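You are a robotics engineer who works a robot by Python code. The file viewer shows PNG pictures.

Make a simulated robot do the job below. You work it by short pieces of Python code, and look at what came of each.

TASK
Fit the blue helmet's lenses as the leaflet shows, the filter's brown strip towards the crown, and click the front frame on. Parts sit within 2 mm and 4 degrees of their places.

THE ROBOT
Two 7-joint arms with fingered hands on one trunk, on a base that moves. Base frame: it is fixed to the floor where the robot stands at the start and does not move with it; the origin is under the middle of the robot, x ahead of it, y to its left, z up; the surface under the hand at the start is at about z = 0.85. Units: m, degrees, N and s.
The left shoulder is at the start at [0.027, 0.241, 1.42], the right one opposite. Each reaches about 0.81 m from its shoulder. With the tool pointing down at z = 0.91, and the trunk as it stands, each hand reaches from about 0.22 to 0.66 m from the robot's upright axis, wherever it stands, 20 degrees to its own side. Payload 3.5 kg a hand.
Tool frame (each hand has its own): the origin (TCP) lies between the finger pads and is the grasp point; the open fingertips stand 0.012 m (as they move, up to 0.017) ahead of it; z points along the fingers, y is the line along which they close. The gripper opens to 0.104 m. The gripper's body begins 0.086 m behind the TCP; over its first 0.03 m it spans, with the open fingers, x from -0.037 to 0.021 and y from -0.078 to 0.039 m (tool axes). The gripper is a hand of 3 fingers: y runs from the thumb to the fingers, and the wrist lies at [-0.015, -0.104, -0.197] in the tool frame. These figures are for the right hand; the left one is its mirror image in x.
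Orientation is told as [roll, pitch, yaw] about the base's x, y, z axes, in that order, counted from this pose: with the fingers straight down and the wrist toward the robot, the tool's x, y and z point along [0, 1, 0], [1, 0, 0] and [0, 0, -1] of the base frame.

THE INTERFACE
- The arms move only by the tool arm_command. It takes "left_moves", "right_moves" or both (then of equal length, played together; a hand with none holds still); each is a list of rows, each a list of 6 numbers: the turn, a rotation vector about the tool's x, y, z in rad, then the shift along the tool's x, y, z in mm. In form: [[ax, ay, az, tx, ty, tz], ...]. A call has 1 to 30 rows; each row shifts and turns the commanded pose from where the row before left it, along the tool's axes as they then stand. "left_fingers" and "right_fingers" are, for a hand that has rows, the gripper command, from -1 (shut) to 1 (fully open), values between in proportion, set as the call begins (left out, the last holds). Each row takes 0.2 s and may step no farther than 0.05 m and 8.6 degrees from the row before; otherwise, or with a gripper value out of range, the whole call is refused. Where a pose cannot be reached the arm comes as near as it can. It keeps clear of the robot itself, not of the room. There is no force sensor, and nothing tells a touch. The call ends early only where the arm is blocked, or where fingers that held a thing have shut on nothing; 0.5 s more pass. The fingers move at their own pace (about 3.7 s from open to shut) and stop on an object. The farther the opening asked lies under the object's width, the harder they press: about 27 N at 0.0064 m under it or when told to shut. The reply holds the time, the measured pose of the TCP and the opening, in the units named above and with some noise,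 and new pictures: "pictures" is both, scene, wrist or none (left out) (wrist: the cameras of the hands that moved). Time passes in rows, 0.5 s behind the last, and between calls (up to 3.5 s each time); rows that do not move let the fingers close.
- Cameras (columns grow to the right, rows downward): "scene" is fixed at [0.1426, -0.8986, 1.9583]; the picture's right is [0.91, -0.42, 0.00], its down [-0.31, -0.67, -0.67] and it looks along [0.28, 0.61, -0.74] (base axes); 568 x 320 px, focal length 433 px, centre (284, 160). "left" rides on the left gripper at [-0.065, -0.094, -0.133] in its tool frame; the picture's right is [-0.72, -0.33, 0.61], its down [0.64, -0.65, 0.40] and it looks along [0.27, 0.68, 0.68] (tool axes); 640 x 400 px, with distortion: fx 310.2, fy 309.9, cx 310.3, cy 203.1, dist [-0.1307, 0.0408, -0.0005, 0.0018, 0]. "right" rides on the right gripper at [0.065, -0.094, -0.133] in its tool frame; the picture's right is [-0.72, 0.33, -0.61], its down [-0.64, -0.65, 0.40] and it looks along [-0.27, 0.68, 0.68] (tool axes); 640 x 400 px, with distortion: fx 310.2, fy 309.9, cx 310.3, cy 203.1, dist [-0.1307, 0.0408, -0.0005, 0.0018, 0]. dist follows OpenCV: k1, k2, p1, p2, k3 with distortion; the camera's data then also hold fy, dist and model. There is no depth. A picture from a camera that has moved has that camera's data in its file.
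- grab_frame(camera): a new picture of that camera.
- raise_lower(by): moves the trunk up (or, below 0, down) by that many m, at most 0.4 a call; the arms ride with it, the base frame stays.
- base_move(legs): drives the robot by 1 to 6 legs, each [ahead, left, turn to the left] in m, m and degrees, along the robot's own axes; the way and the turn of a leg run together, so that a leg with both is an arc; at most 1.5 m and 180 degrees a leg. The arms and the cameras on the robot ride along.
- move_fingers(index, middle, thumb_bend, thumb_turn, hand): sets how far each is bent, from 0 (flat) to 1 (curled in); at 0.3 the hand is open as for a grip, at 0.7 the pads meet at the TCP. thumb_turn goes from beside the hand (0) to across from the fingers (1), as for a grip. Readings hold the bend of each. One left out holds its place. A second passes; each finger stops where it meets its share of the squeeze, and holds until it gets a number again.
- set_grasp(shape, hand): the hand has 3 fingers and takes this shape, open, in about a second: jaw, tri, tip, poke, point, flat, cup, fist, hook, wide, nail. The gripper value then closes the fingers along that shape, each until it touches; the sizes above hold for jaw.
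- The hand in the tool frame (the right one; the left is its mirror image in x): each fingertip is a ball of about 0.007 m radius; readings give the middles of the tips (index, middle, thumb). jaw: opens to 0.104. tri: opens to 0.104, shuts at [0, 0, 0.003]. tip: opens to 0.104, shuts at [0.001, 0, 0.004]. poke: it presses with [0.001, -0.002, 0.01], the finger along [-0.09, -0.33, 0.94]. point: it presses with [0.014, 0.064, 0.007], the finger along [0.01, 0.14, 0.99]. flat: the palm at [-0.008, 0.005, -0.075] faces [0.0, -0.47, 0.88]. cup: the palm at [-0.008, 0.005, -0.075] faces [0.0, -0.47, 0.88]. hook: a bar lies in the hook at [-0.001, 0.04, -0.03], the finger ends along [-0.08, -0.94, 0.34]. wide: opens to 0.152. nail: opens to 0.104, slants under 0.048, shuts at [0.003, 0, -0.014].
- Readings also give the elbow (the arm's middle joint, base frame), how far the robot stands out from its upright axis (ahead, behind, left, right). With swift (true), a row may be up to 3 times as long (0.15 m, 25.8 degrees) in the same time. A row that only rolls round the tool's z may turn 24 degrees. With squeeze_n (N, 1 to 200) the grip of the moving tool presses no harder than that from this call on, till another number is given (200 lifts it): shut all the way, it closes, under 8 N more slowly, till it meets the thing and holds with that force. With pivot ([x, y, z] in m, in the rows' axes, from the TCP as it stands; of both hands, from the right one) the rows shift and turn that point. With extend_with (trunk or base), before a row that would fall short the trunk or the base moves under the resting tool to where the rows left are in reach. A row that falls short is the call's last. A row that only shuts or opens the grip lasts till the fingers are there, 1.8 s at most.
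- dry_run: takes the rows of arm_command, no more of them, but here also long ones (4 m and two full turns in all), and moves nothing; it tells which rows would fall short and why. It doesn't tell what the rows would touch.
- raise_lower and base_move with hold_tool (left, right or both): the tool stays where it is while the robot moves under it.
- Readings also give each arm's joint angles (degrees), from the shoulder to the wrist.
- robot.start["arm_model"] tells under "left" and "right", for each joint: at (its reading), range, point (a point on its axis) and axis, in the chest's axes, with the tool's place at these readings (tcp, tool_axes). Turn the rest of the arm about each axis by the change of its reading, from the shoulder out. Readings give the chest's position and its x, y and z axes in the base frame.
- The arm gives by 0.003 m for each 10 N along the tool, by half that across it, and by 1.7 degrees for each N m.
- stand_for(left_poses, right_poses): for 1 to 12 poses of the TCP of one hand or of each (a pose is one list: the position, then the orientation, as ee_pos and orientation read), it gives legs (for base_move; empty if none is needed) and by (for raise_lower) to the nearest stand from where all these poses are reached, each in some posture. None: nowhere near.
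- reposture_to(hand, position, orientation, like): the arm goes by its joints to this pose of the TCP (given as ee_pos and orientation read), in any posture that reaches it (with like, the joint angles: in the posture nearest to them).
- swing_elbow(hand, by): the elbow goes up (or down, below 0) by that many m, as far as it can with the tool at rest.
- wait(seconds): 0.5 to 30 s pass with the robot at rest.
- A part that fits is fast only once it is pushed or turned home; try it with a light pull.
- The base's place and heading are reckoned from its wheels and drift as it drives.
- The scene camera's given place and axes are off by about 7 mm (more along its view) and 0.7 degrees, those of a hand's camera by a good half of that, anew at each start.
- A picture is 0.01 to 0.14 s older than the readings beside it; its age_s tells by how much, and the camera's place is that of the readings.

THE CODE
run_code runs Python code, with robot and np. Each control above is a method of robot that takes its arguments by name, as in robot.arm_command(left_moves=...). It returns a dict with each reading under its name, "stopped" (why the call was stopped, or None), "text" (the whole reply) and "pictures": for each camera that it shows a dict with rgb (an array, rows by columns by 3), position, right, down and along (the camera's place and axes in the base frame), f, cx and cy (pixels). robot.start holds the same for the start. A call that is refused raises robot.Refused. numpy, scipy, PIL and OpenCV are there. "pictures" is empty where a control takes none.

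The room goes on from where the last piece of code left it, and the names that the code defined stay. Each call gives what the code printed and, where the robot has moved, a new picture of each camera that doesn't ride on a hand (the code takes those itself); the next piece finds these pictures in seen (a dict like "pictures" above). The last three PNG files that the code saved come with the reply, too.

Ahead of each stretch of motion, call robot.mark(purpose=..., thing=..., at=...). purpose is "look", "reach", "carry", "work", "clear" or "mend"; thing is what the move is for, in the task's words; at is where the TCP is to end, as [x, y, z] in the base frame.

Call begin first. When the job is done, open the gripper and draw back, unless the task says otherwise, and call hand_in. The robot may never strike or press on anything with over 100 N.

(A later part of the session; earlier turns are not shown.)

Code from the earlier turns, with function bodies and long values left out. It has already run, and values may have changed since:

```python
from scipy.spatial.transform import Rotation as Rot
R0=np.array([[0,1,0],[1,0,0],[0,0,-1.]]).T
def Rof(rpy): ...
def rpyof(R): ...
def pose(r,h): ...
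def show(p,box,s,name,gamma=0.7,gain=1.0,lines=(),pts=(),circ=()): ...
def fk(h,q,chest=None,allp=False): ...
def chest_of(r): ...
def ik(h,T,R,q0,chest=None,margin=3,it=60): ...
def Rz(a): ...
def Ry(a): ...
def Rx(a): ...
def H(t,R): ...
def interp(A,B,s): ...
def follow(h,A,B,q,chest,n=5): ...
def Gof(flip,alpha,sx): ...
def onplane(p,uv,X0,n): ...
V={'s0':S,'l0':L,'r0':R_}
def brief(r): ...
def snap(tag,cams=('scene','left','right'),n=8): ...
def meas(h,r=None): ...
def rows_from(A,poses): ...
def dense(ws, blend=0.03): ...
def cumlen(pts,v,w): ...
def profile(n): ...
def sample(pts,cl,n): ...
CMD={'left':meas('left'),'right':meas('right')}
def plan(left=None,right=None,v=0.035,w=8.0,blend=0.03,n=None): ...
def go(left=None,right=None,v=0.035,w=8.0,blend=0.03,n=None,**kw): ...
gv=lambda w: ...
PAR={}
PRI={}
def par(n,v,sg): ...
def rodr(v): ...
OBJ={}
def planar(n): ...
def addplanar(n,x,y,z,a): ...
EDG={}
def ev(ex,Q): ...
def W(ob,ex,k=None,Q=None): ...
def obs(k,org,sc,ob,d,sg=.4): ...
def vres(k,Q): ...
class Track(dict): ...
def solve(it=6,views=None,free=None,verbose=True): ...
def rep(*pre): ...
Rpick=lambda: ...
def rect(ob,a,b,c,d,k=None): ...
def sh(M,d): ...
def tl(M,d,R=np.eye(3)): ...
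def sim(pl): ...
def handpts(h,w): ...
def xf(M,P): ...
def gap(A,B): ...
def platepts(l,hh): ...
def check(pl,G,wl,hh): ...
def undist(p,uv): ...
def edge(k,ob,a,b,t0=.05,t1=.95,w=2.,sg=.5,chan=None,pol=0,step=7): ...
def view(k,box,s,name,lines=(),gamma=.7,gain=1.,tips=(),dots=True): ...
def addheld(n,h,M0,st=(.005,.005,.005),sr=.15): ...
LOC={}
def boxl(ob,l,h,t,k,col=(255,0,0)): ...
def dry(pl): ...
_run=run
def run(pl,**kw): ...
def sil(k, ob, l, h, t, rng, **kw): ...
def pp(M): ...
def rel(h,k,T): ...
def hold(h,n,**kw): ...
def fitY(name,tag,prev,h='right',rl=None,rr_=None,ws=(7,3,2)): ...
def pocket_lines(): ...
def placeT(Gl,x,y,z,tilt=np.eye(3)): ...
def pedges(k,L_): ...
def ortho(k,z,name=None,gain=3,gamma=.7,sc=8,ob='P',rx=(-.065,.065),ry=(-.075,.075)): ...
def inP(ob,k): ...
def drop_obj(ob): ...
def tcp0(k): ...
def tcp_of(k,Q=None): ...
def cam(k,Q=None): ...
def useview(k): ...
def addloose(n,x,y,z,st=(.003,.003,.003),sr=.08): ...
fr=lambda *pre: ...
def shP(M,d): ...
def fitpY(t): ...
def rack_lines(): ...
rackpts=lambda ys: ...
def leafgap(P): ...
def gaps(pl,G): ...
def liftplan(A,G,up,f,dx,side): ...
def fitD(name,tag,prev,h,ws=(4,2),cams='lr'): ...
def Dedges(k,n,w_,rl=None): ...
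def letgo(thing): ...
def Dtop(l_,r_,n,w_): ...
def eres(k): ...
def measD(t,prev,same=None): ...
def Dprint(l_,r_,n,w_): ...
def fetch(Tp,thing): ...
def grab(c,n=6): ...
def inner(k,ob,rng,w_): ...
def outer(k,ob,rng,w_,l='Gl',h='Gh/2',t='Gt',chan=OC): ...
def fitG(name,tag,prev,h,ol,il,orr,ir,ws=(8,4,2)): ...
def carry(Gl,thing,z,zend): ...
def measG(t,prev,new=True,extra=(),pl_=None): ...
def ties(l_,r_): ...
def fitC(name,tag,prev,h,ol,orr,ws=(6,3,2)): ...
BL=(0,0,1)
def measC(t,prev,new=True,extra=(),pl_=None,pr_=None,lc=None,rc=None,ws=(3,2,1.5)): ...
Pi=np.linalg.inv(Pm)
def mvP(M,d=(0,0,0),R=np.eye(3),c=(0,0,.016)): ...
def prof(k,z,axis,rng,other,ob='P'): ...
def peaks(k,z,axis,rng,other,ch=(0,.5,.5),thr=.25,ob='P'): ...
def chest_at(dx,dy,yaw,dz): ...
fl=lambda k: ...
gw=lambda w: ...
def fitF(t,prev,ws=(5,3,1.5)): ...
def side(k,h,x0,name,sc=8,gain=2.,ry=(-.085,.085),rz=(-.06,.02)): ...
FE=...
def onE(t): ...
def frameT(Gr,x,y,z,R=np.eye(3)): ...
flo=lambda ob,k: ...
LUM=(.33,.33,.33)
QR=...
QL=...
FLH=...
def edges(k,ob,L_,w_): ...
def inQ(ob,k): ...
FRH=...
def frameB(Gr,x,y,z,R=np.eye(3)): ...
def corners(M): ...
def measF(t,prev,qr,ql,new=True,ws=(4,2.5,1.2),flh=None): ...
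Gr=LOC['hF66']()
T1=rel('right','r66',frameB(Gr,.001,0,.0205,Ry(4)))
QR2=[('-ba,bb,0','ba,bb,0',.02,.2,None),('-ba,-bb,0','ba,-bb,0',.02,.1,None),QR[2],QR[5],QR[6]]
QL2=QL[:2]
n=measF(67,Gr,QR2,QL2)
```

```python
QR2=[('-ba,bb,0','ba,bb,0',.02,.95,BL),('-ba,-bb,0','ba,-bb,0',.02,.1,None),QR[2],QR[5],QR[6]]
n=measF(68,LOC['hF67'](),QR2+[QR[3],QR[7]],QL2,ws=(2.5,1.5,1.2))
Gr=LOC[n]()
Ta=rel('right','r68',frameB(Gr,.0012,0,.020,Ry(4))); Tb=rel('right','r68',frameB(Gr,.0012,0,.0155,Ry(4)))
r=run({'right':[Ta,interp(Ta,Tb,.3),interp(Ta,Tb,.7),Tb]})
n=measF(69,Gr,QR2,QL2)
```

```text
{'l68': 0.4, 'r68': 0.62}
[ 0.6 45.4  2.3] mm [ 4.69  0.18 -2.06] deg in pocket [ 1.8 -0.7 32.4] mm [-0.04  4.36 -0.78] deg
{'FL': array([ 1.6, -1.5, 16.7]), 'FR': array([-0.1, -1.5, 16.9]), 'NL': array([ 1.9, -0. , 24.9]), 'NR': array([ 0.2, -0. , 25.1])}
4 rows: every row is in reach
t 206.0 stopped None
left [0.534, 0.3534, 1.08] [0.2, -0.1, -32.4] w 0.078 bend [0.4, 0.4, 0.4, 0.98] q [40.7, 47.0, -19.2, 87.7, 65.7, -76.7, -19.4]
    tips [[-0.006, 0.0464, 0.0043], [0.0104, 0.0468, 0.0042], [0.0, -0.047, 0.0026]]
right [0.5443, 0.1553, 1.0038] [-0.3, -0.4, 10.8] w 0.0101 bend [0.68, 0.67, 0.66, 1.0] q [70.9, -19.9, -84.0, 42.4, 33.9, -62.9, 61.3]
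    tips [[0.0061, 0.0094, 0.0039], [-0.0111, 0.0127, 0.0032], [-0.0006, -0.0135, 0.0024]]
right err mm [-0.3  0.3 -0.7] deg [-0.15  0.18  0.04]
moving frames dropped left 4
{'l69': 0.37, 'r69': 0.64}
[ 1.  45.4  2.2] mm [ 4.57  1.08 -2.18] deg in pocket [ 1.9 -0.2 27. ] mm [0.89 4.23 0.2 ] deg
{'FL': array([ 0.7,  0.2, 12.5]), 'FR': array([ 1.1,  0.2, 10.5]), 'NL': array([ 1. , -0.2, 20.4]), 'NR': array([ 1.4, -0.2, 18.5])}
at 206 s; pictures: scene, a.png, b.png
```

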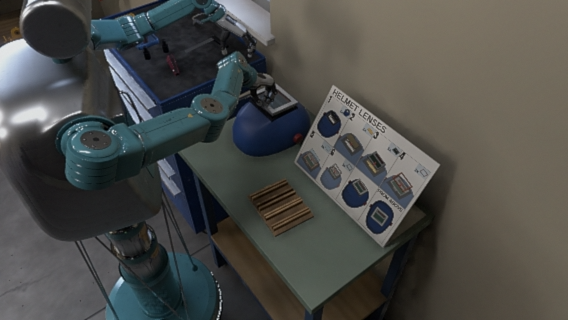

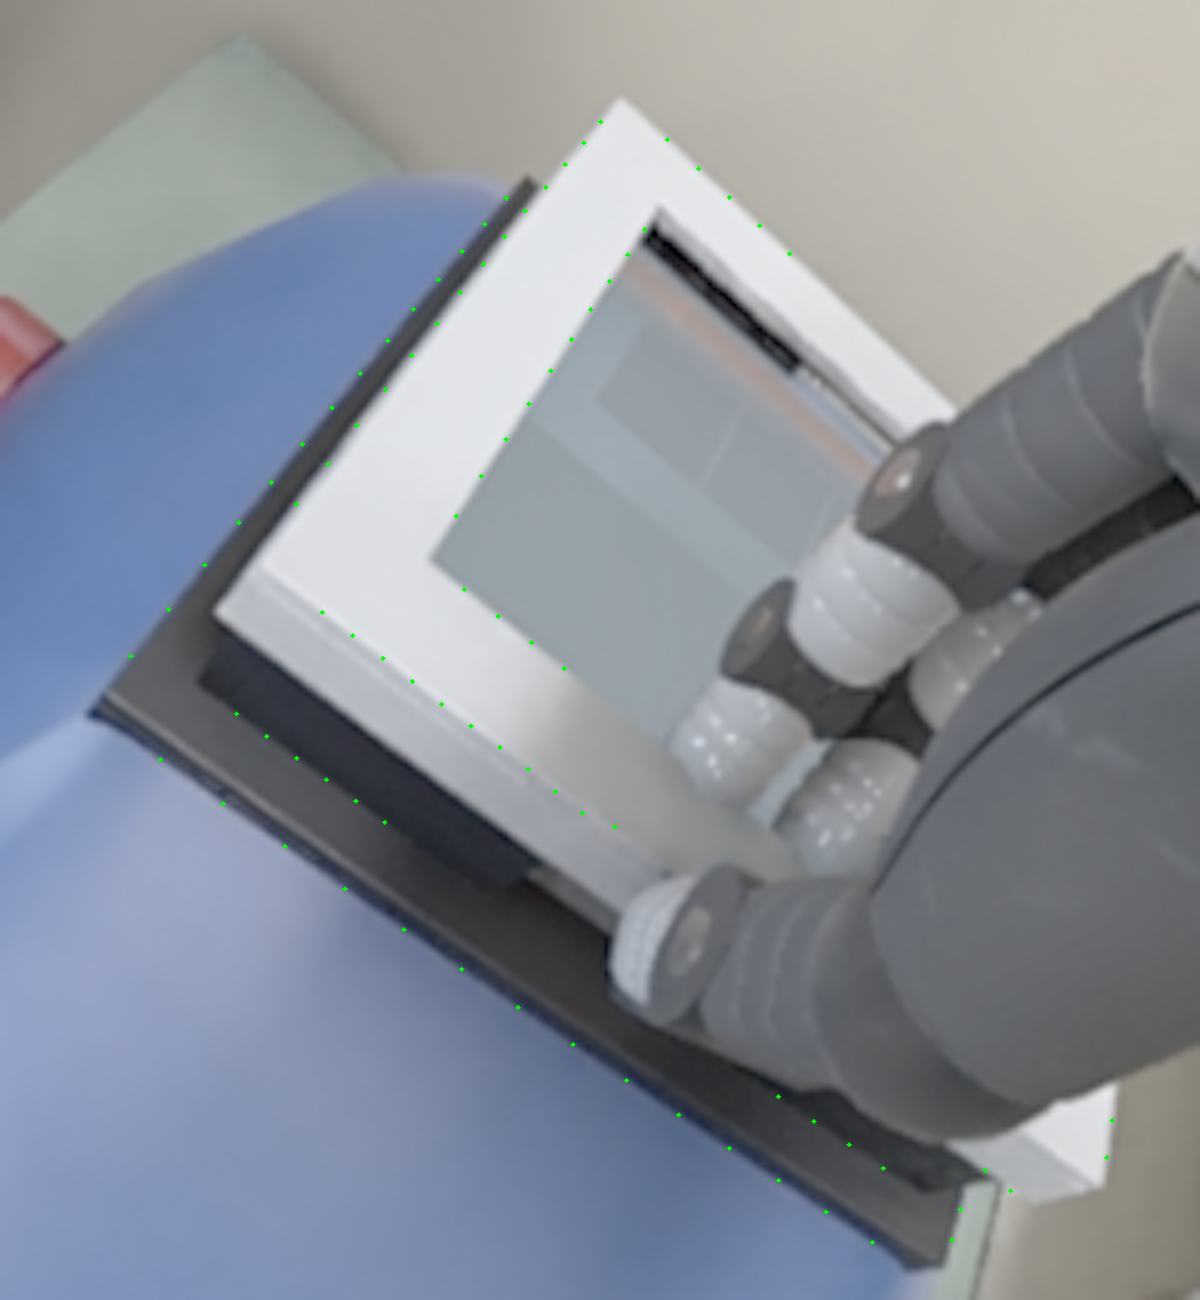

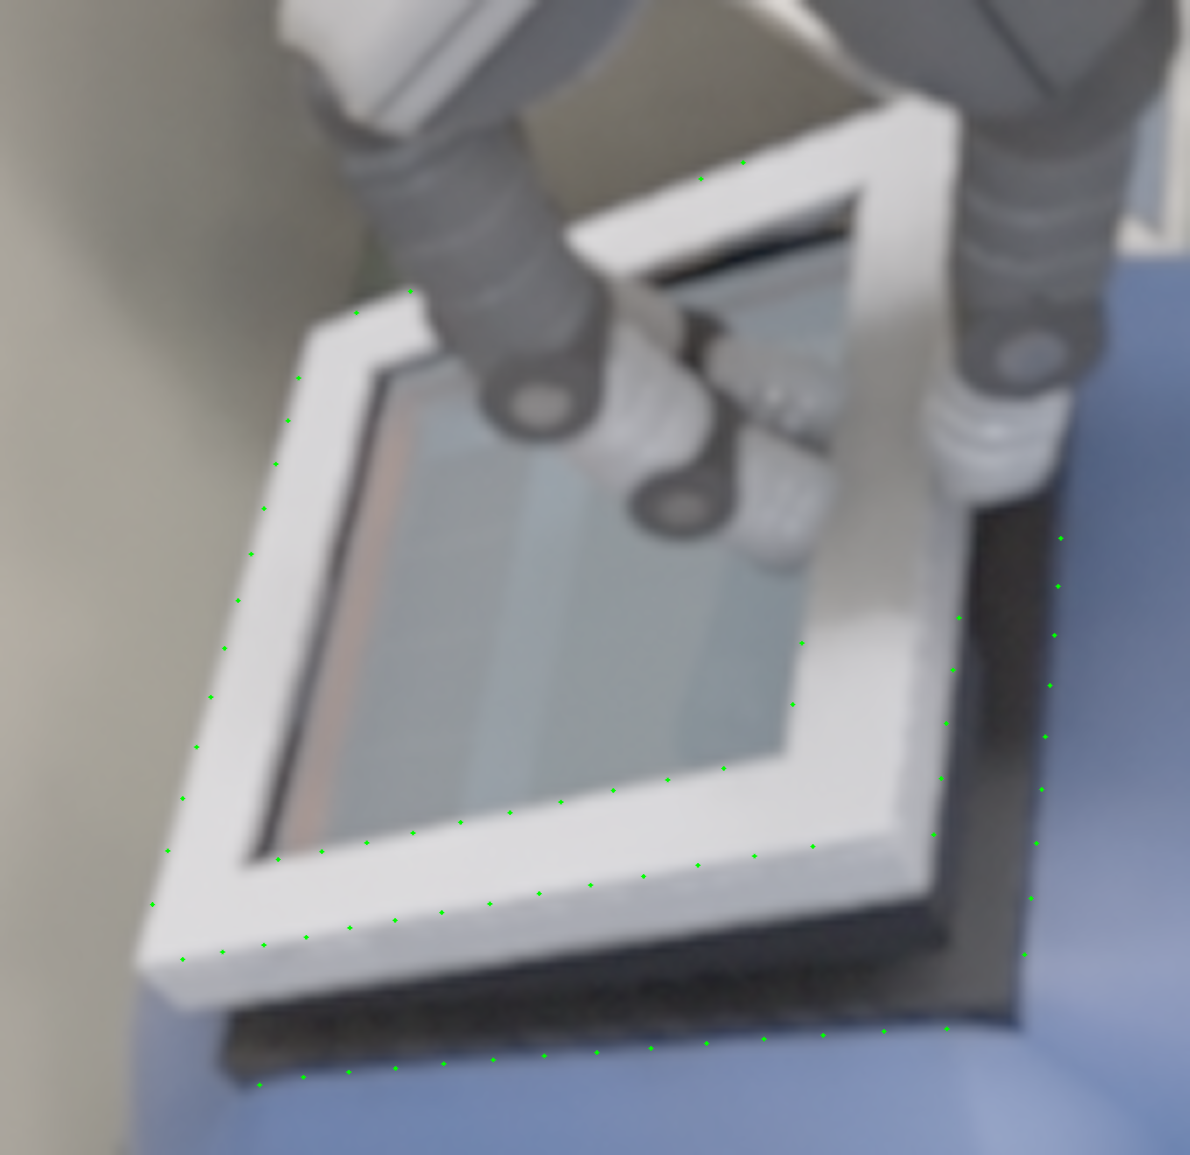

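```python
Gr=LOC['hF69']()
Ta=rel('right','r69',frameB(Gr,-.0001,0,.0148,Ry(4))); Tb=rel('right','r69',frameB(Gr,-.0002,0,.0124,Ry(3)))
r=run({'right':[Ta,interp(Ta,Tb,.6),Tb]})
n=measF(70,Gr,QR2[:3],QL2)
print([np.round((np.linalg.inv(OBJ['Q'](PAR,None))@tcp_of('r70')@np.r_[x,1])[:3]*1000,1) for x in V['r70']['rd']['right_fingertips']])
```

```text
3 rows: every row is in reach
t 206.9 stopped None
left [0.5339, 0.3532, 1.0802] [0.2, -0.1, -32.4] w 0.078 bend [0.4, 0.4, 0.4, 0.98] q [40.7, 47.0, -19.2, 87.7, 65.7, -76.7, -19.4]
    tips [[-0.006, 0.0464, 0.0043], [0.0104, 0.0468, 0.0042], [0.0, -0.047, 0.0026]]
right [0.543, 0.1554, 1.0] [-1.2, -1.8, 10.8] w 0.0103 bend [0.68, 0.67, 0.66, 1.0] q [70.5, -19.9, -85.1, 43.3, 32.0, -63.2, 63.0]
    tips [[0.0061, 0.0094, 0.0039], [-0.0111, 0.0127, 0.0032], [-0.0006, -0.0135, 0.0024]]
right err mm [-0.1  0.4 -0.5] deg [-0.18  0.04  0.2 ]
moving frames dropped left 4
{'l70': 0.34, 'r70': 0.52}
[ 0.7 45.7  2.3] mm [ 5.38  1.05 -2.05] deg in pocket [ 1.   0.2 25.6] mm [-0.05  3.7   0.05] deg
{'FL': array([ 0.1,  0.2, 10.5]), 'FR': array([ 0.2,  0.2, 10.6]), 'NL': array([ 0.3,  0.1, 17.5]), 'NR': array([ 0.4,  0.1, 17.6])}
[array([-35. ,   6.8,  22.8]), array([-32.3, -10.5,  23.9]), array([-58.2,   0.9,  23.7])]
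at 207 s; pictures: scene, a.png, b.png
```

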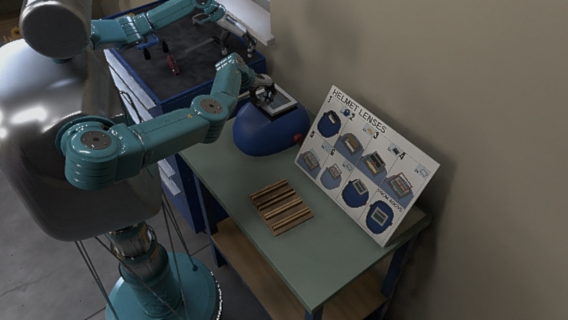

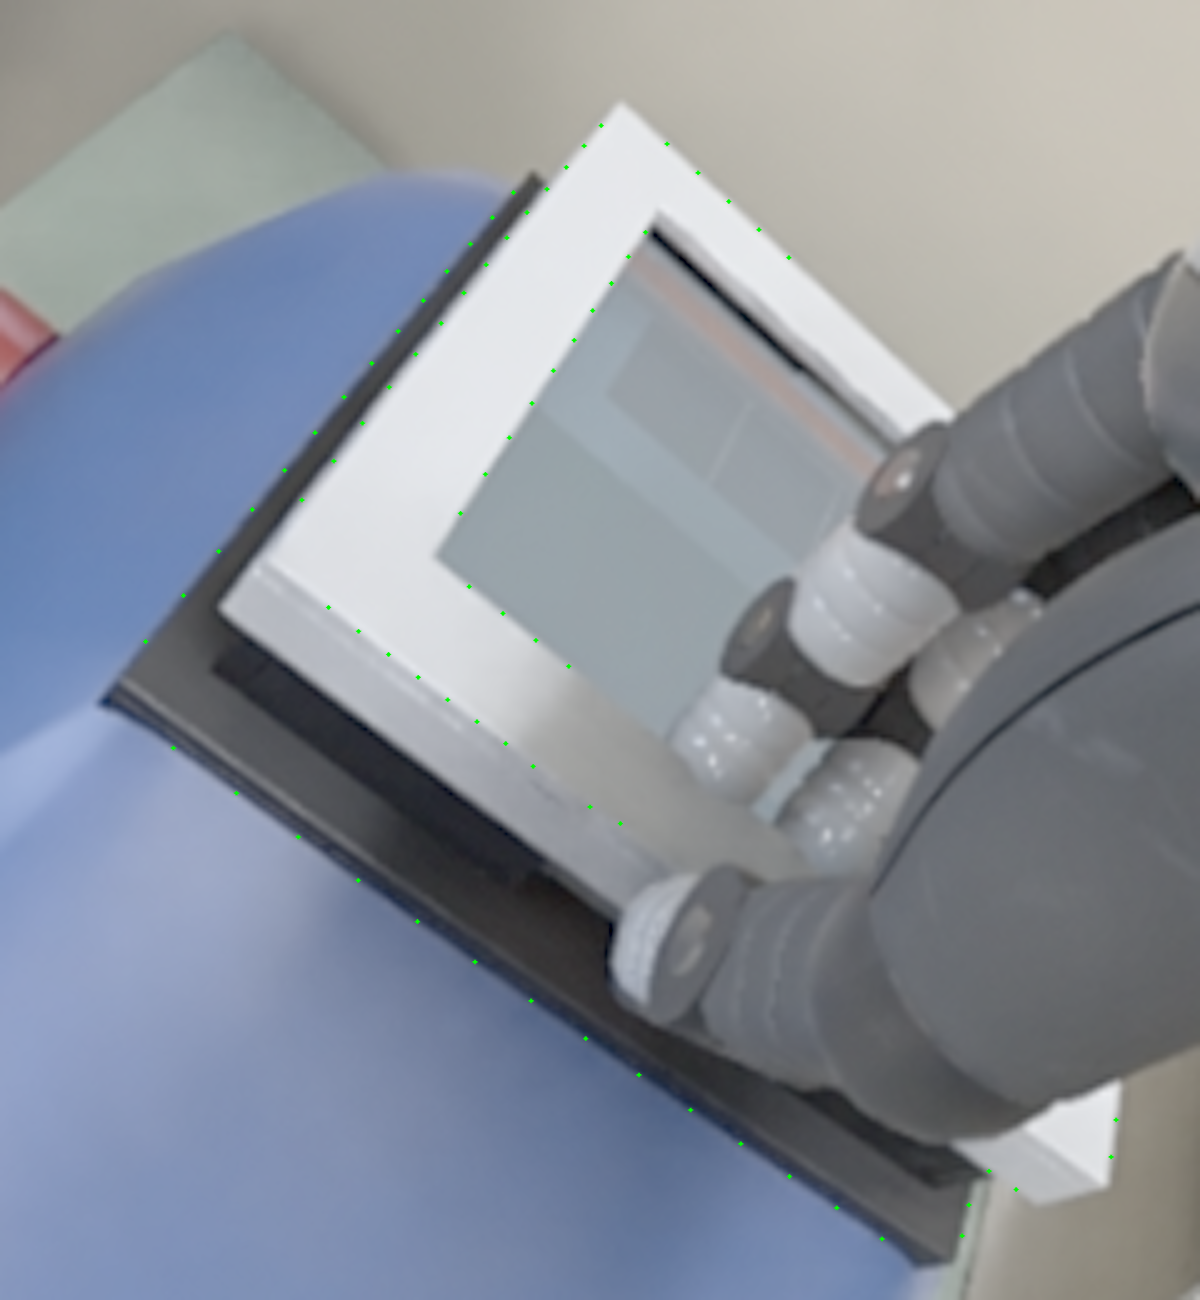

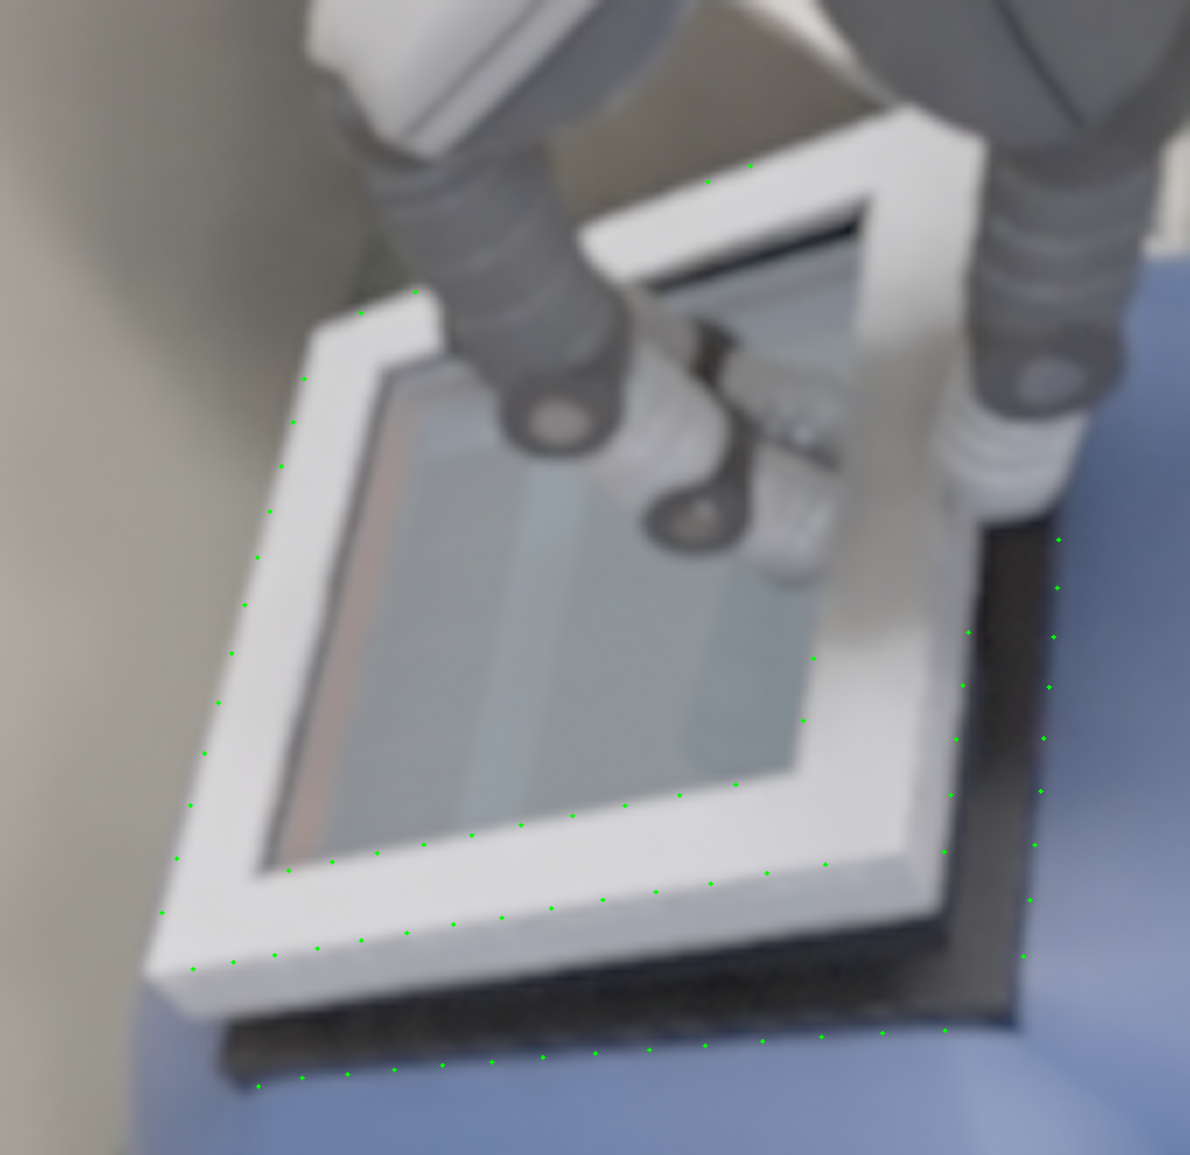

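```python
A=CMD['right']; B=shP(A,[-.0005,-.0001,-.0024])
r=run({'right':[interp(A,B,.6),B]})
n=measF(71,LOC['hF70'](),QR2[:3],QL2)
print([np.round((np.linalg.inv(OBJ['Q'](PAR,None))@tcp_of('r71')@np.r_[x,1])[:3]*1000,1) for x in V['r71']['rd']['right_fingertips']])
```

```text
2 rows: every row is in reach
t 207.6 stopped None
left [0.5337, 0.3531, 1.0801] [0.2, -0.1, -32.4] w 0.078 bend [0.4, 0.4, 0.4, 0.98] q [40.7, 47.0, -19.2, 87.7, 65.7, -76.7, -19.4]
    tips [[-0.006, 0.0464, 0.0043], [0.0104, 0.0468, 0.0042], [0.0, -0.047, 0.0026]]
right [0.5427, 0.1551, 0.9998] [-1.1, -1.8, 10.6] w 0.0114 bend [0.68, 0.67, 0.65, 1.0] q [70.3, -19.8, -85.2, 43.5, 31.6, -63.0, 63.3]
    tips [[0.0063, 0.0112, 0.0035], [-0.0111, 0.0127, 0.0032], [-0.0001, -0.0121, 0.002]]
right err mm [0.1 0.3 1.7] deg [-0.08  0.05  0.  ]
{'l71': 0.34, 'r71': 0.5}
[ 0.6 45.9  2.3] mm [ 6.42  1.02 -2.08] deg in pocket [ 1.1  0.2 24.8] mm [-0.04  4.6   0.  ] deg
{'FL': array([0. , 0.2, 8.9]), 'FR': array([0. , 0.2, 9. ]), 'NL': array([ 0.4,  0.2, 17.5]), 'NR': array([ 0.4,  0.2, 17.6])}
[array([-33.3,   7.2,  22.4]), array([-32.4, -10.3,  23.1]), array([-56.8,   1.6,  23.3])]
at 208 s; pictures: scene, a.png, b.png
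```

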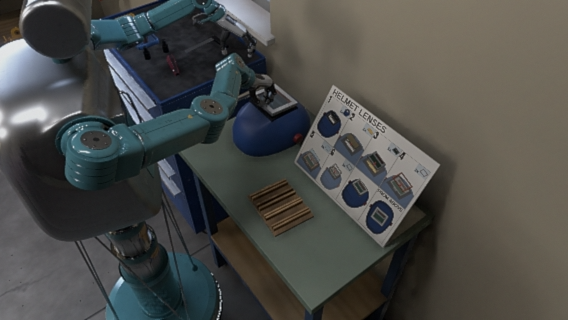

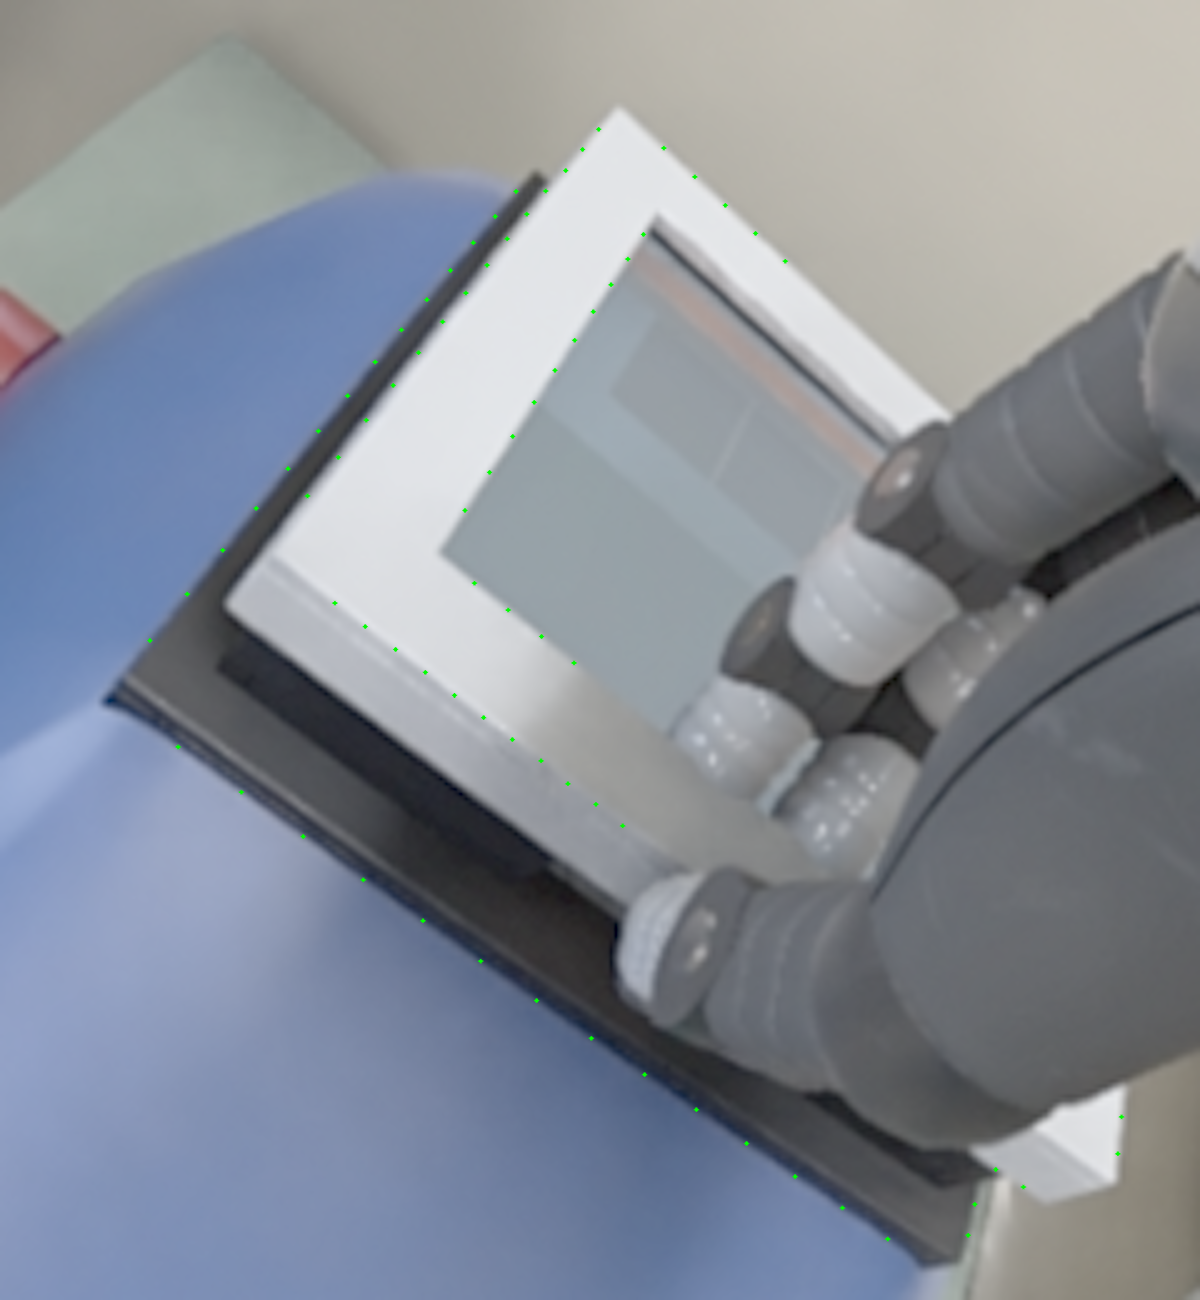

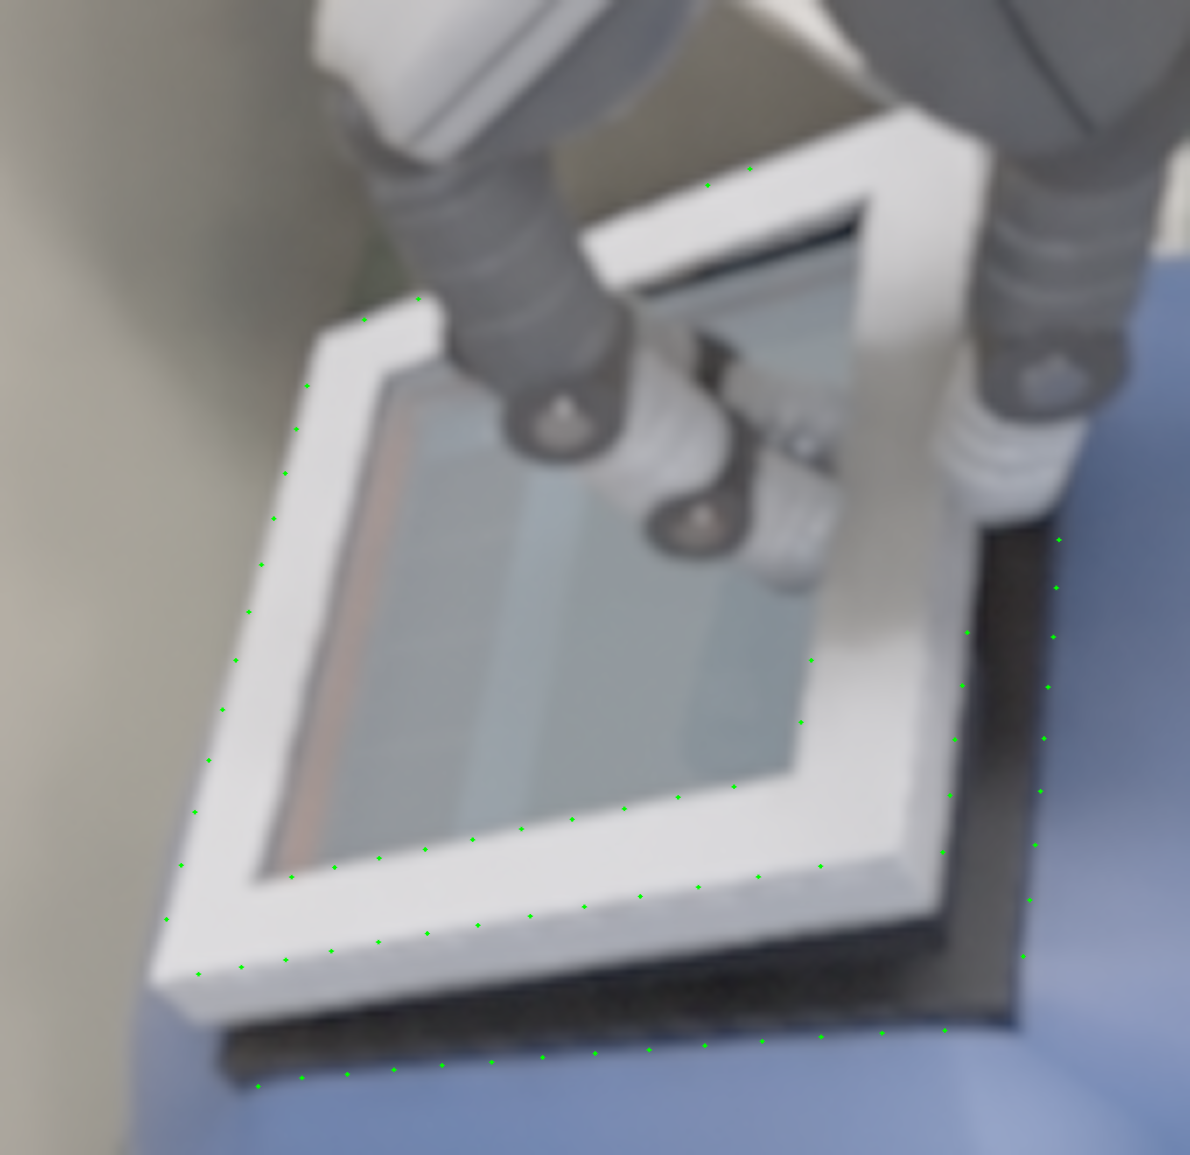

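```python
A=CMD['right']; B=shP(A,[-.0006,0,.002])
robot.mark(purpose='clear',thing='front frame',at=[float(x) for x in sh(B,[0,0,.012])[:3,3]])
r=_run({'right':[B,B,B]},right_fingers=gw(.026))
def addF(n,x,y,z):
    for i in range(6): par(f'{n}_{i}',0,(.002,.002,.006)[i] if i<3 else .08)
    def f(Q,k):
        e=[Q[f'{n}_{i}'] for i in range(6)]; return OBJ['Q'](Q,k)@H(np.array([x,y,z])+e[:3],rodr(e[3:]))
    OBJ[n]=f
snap(72,('left','right')); useview('l72'); useview('r72'); addF('pF72',0,0,.0195)
view('r72',(150,90,390,350),5,'a.png',gamma=.5,gain=1.5,lines=flo('pF72','r72')); view('l72',(335,10,505,175),7,'b.png',gamma=.5,gain=1.2,lines=flo('pF72','l72'))
```

```text
t 208.6 stopped None
left [0.5338, 0.3533, 1.0801] [0.2, -0.1, -32.4] w 0.078 bend [0.4, 0.4, 0.4, 0.98] q [40.7, 47.0, -19.2, 87.7, 65.7, -76.7, -19.4]
    tips [[-0.006, 0.0464, 0.0043], [0.0104, 0.0468, 0.0042], [0.0, -0.047, 0.0026]]
right [0.5414, 0.1549, 0.9997] [-1.1, -2.0, 10.9] w 0.0254 bend [0.62, 0.61, 0.59, 1.0] q [70.2, -19.5, -85.3, 44.2, 31.4, -63.2, 63.7]
    tips [[0.0059, 0.0179, 0.0031], [-0.0111, 0.019, 0.0044], [-0.0005, -0.02, 0.0023]]
right err mm [-0.6  0.2 -0.4] deg [-0.04 -0.14  0.3 ]
at 209 s; pictures: scene, a.png, b.png
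```

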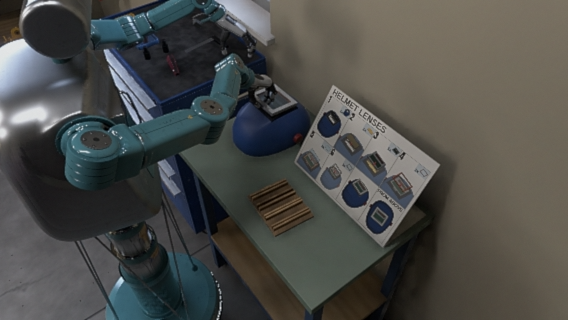

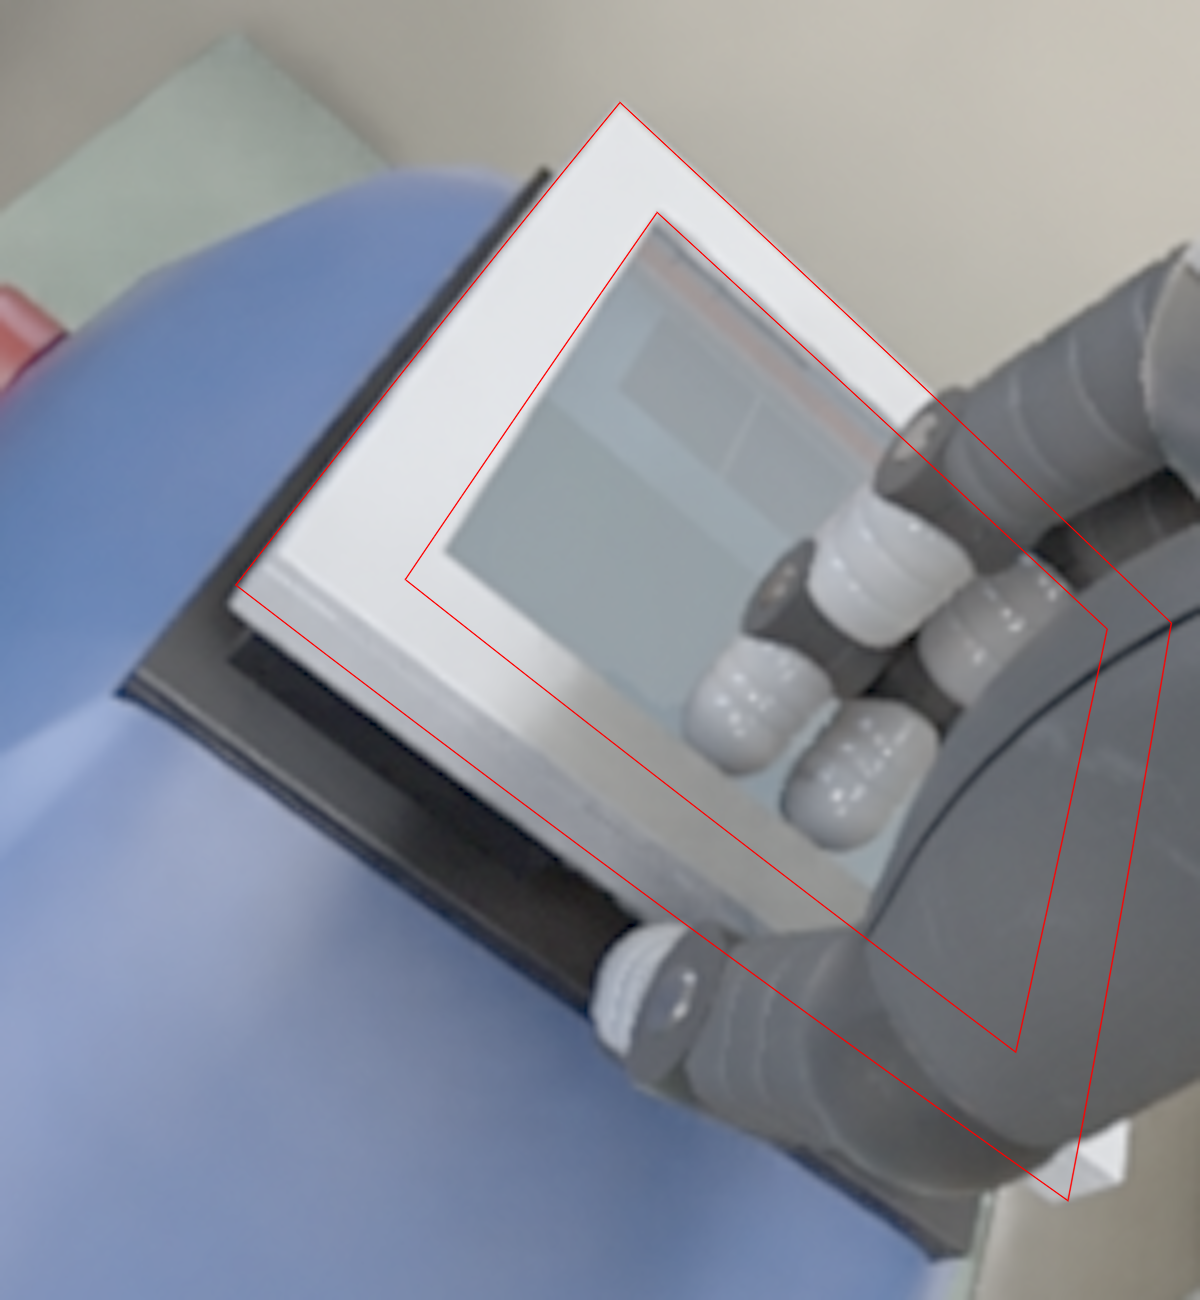

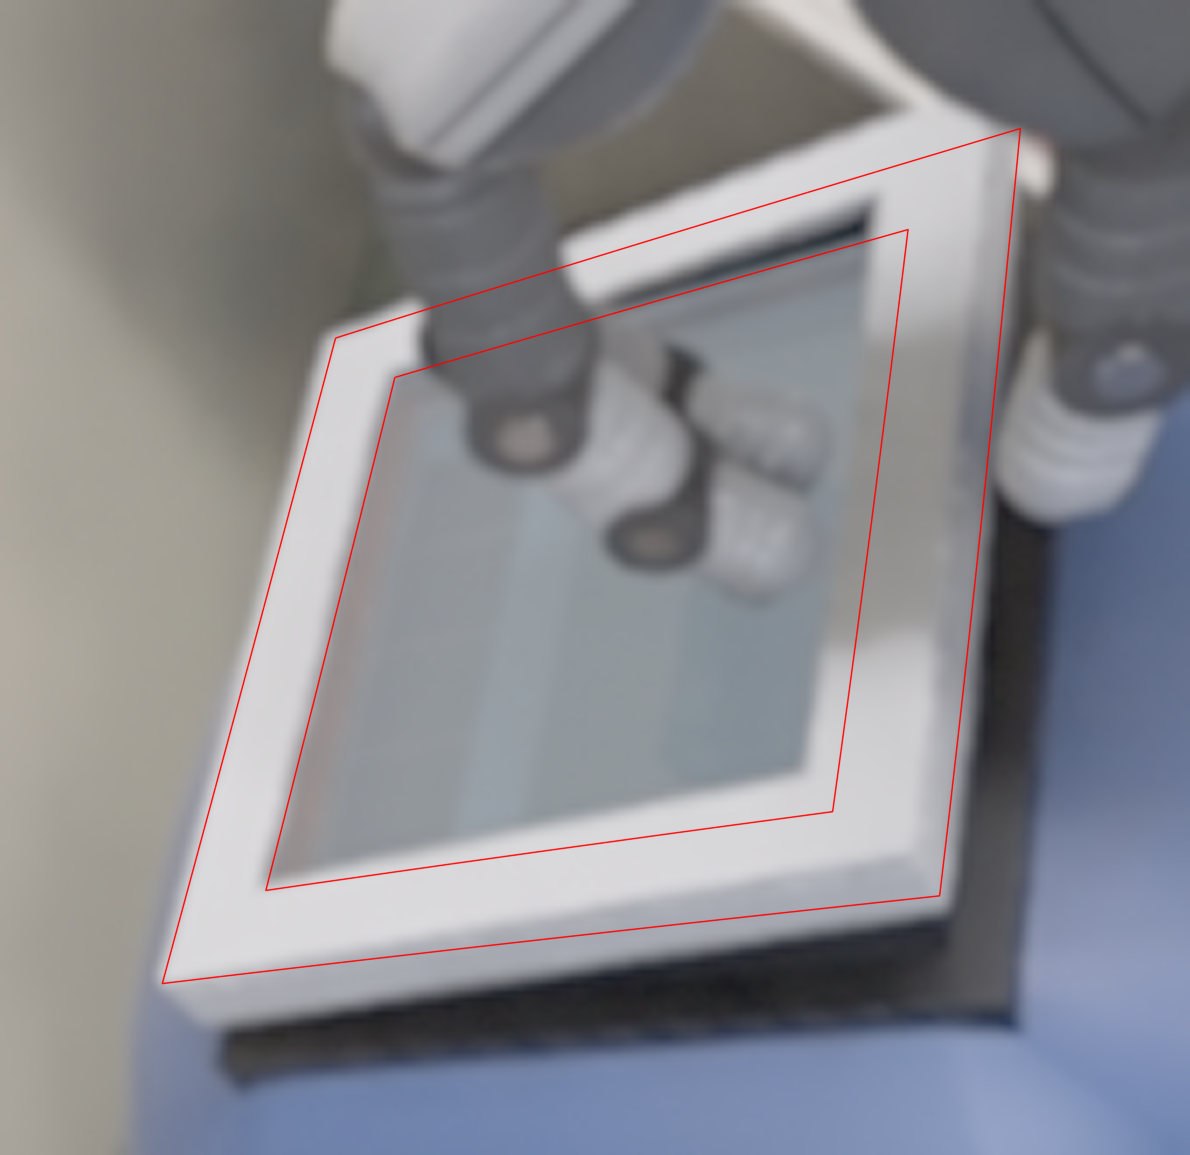

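```python
def seatF(t,M0,qr,ql,fr_,fl_,new=True,ws=(3,2,1.2),show_=True,ks=None):
    if new: snap(t,('left','right'))
    l_,r_=f'l{t}',f'r{t}'; useview(l_); useview(r_); n=f'pF{t}'; drop_obj(n); addF(n,*M0[:3,3])
    for i,v in enumerate(Rot.from_matrix(M0[:3,:3]).as_rotvec()): PAR[f'{n}_{i+3}']=float(v)
    for k in (l_,r_): EDG[k]={}
    for w_ in ws:
        edges(r_,'Q',qr,min(w_,3)); edges(l_,'Q',ql,min(w_,3)); edges(l_,n,fl_,w_); edges(r_,n,fr_,w_)
        solve(4,views=[k for k in (l_,r_) if EDG[k]],free=fr('v_',n+'_'),verbose=w_==ws[-1])
    M=inQ(n,r_); print('in pocket',pp(M)); print(corners(M)); return M
FRS=[e+(None,) for e in FRH[:5]]+[('-fa,fb,-fh','-fa,-fb,-fh',.03,.42,LUM),('-fa,-fb,0','fa,-fb,0',.01,.06,None)]
FLS=[FLH[0],('fa,-fb,0','-fa,-fb,0',.02,.14,LUM),('fa,-fb,0 ','-fa,-fb,0',.46,.85,LUM),FLH[3],FLH[4],('-fa,fb,-fh','-fa,-fb,-fh',.03,.42,LUM),FLH[6],('fa,fb,-fh','-fa,fb,-fh',.06,.95,LUM)]
M72=seatF(73,inQ('hF71','r71'),QR2[:3],QL2,FRS,FLS)
eres('l73'); eres('r73')
view('r73',(150,90,390,350),5,'a.png',gamma=.5,gain=2.5,dots=False); view('l73',(335,10,505,175),7,'b.png',gamma=.5,gain=2.5,dots=False)
```

```text
moving frames dropped left 4
{'l73': 0.46, 'r73': 0.49}
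in pocket [-0.1  0.7 24.8] mm [-0.04  4.67  0.15] deg
{'FL': array([-1.4,  0.8,  8.8]), 'FR': array([-1.1,  0.8,  8.9]), 'NL': array([-1.1,  0.5, 17.6]), 'NR': array([-0.7,  0.5, 17.6])}
l73 ('Q', '[(-ba,bb,-bt),(ba,bb,-bt)]') [-0.3 -0.   0.1  0.1  0.1  0.1  0.1  0.1  0.1  0.2  0.1 -0.  -0.1 -0.7]
l73 ('Q', '[(-ba,bb,-bt ),(-ba,-bb,-bt)]') [ 0.1  0.1  0.1 -0.  -0.4 -0.1 -0.3 -0.3 -0.9]
l73 ('pF73', '[(fa,fb,0),(fa,-fb,0)]') [ 0.2  0.1 -0.   0.1  0.1 -0.1  0.   0.  -0.1 -0.1 -0.2 -0.4]
l73 ('pF73', '[(fa,-fb,0),(-fa,-fb,0)]') [-0.2 -0.2]
l73 ('pF73', '[(fa,-fb,0 ),(-fa,-fb,0)]') [-0.1 -0.1  0.   0.   0.   0. ]
l73 ('pF73', '[(fi,fj,0),(-fi,fj,0)]') [-0.1 -0.2 -0.2 -0.1 -0.  -0.2 -0.1 -0.1 -0.2 -0.1]
l73 ('pF73', '[(-fi,fj,0),(-fi,-fj,0)]') [-0.2 -0. ]
l73 ('pF73', '[(-fa,fb,-fh),(-fa,-fb,-fh)]') [0.3 0.2 0.3 0.3 0.3 0.1]
l73 ('pF73', '[(fa,fb,0),(-fa,fb,0)]') [-0.2 -0.1 -0.1 -0.  -0.  -0.1 -0.2 -0.1 -0.  -0.2 -0.2 -0.1 -0.2 -0.1]
l73 ('pF73', '[(fa,fb,-fh),(-fa,fb,-fh)]') [0.4 0.4 0.4 0.3 0.3 0.3 0.4 0.4 0.2 0.3 0.3 0.2 0.3]
r73 ('Q', '[(-ba,bb,0),(ba,bb,0)]') [-0.3  0.   0.   0.   0.   0.   0.   0.   0.1  0.1  0.   0.   0.   0. ]
r73 ('Q', '[(-ba,-bb,0),(ba,-bb,0)]') [0. 0.]
r73 ('Q', '[(-ba,bb,-bt),(-ba,-bb,-bt)]') [ 0.3  0.1  0.1  0.   0.1  0.1  0.  -1.   0.5 -0.1 -0.1  0. ]
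r73 ('pF73', '[(fa,fb,0),(-fa,fb,0)]') [-0.2 -0.3 -0.2  0.5  0.5  0.5  0.4  0.2  0.2  0.   0.3  0.2  0.1  0.2]
r73 ('pF73', '[(fa,fb,0),(fa,-fb,0)]') [0.1 0.1 0.1 0.1 0. ]
r73 ('pF73', '[(-fa,fb,0),(-fa,-fb,0)]') [ 0.2  0.1 -0.   0.   0.  -0.1 -0.2 -0.3 -0.1  0.3  0.1]
r73 ('pF73', '[(fi,fj,0),(-fi,fj,0)]') [-0.1 -0.3 -0.2 -0.2 -0.3 -0.3 -0.3 -0.5 -0.5 -0.5]
r73 ('pF73', '[(-fi,fj,0),(-fi,-fj,0)]') [0.1 0.  0.1 0.1]
r73 ('pF73', '[(-fa,fb,-fh),(-fa,-fb,-fh)]') [-0.   0.   0.  -0.1 -0.1 -0.1 -0.2 -0.2 -0.3 -0.2 -0.2 -0.3]
r73 ('pF73', '[(-fa,-fb,0),(fa,-fb,0)]') [-0.3 -0.4]
at 209 s; pictures: a.png, b.png
```

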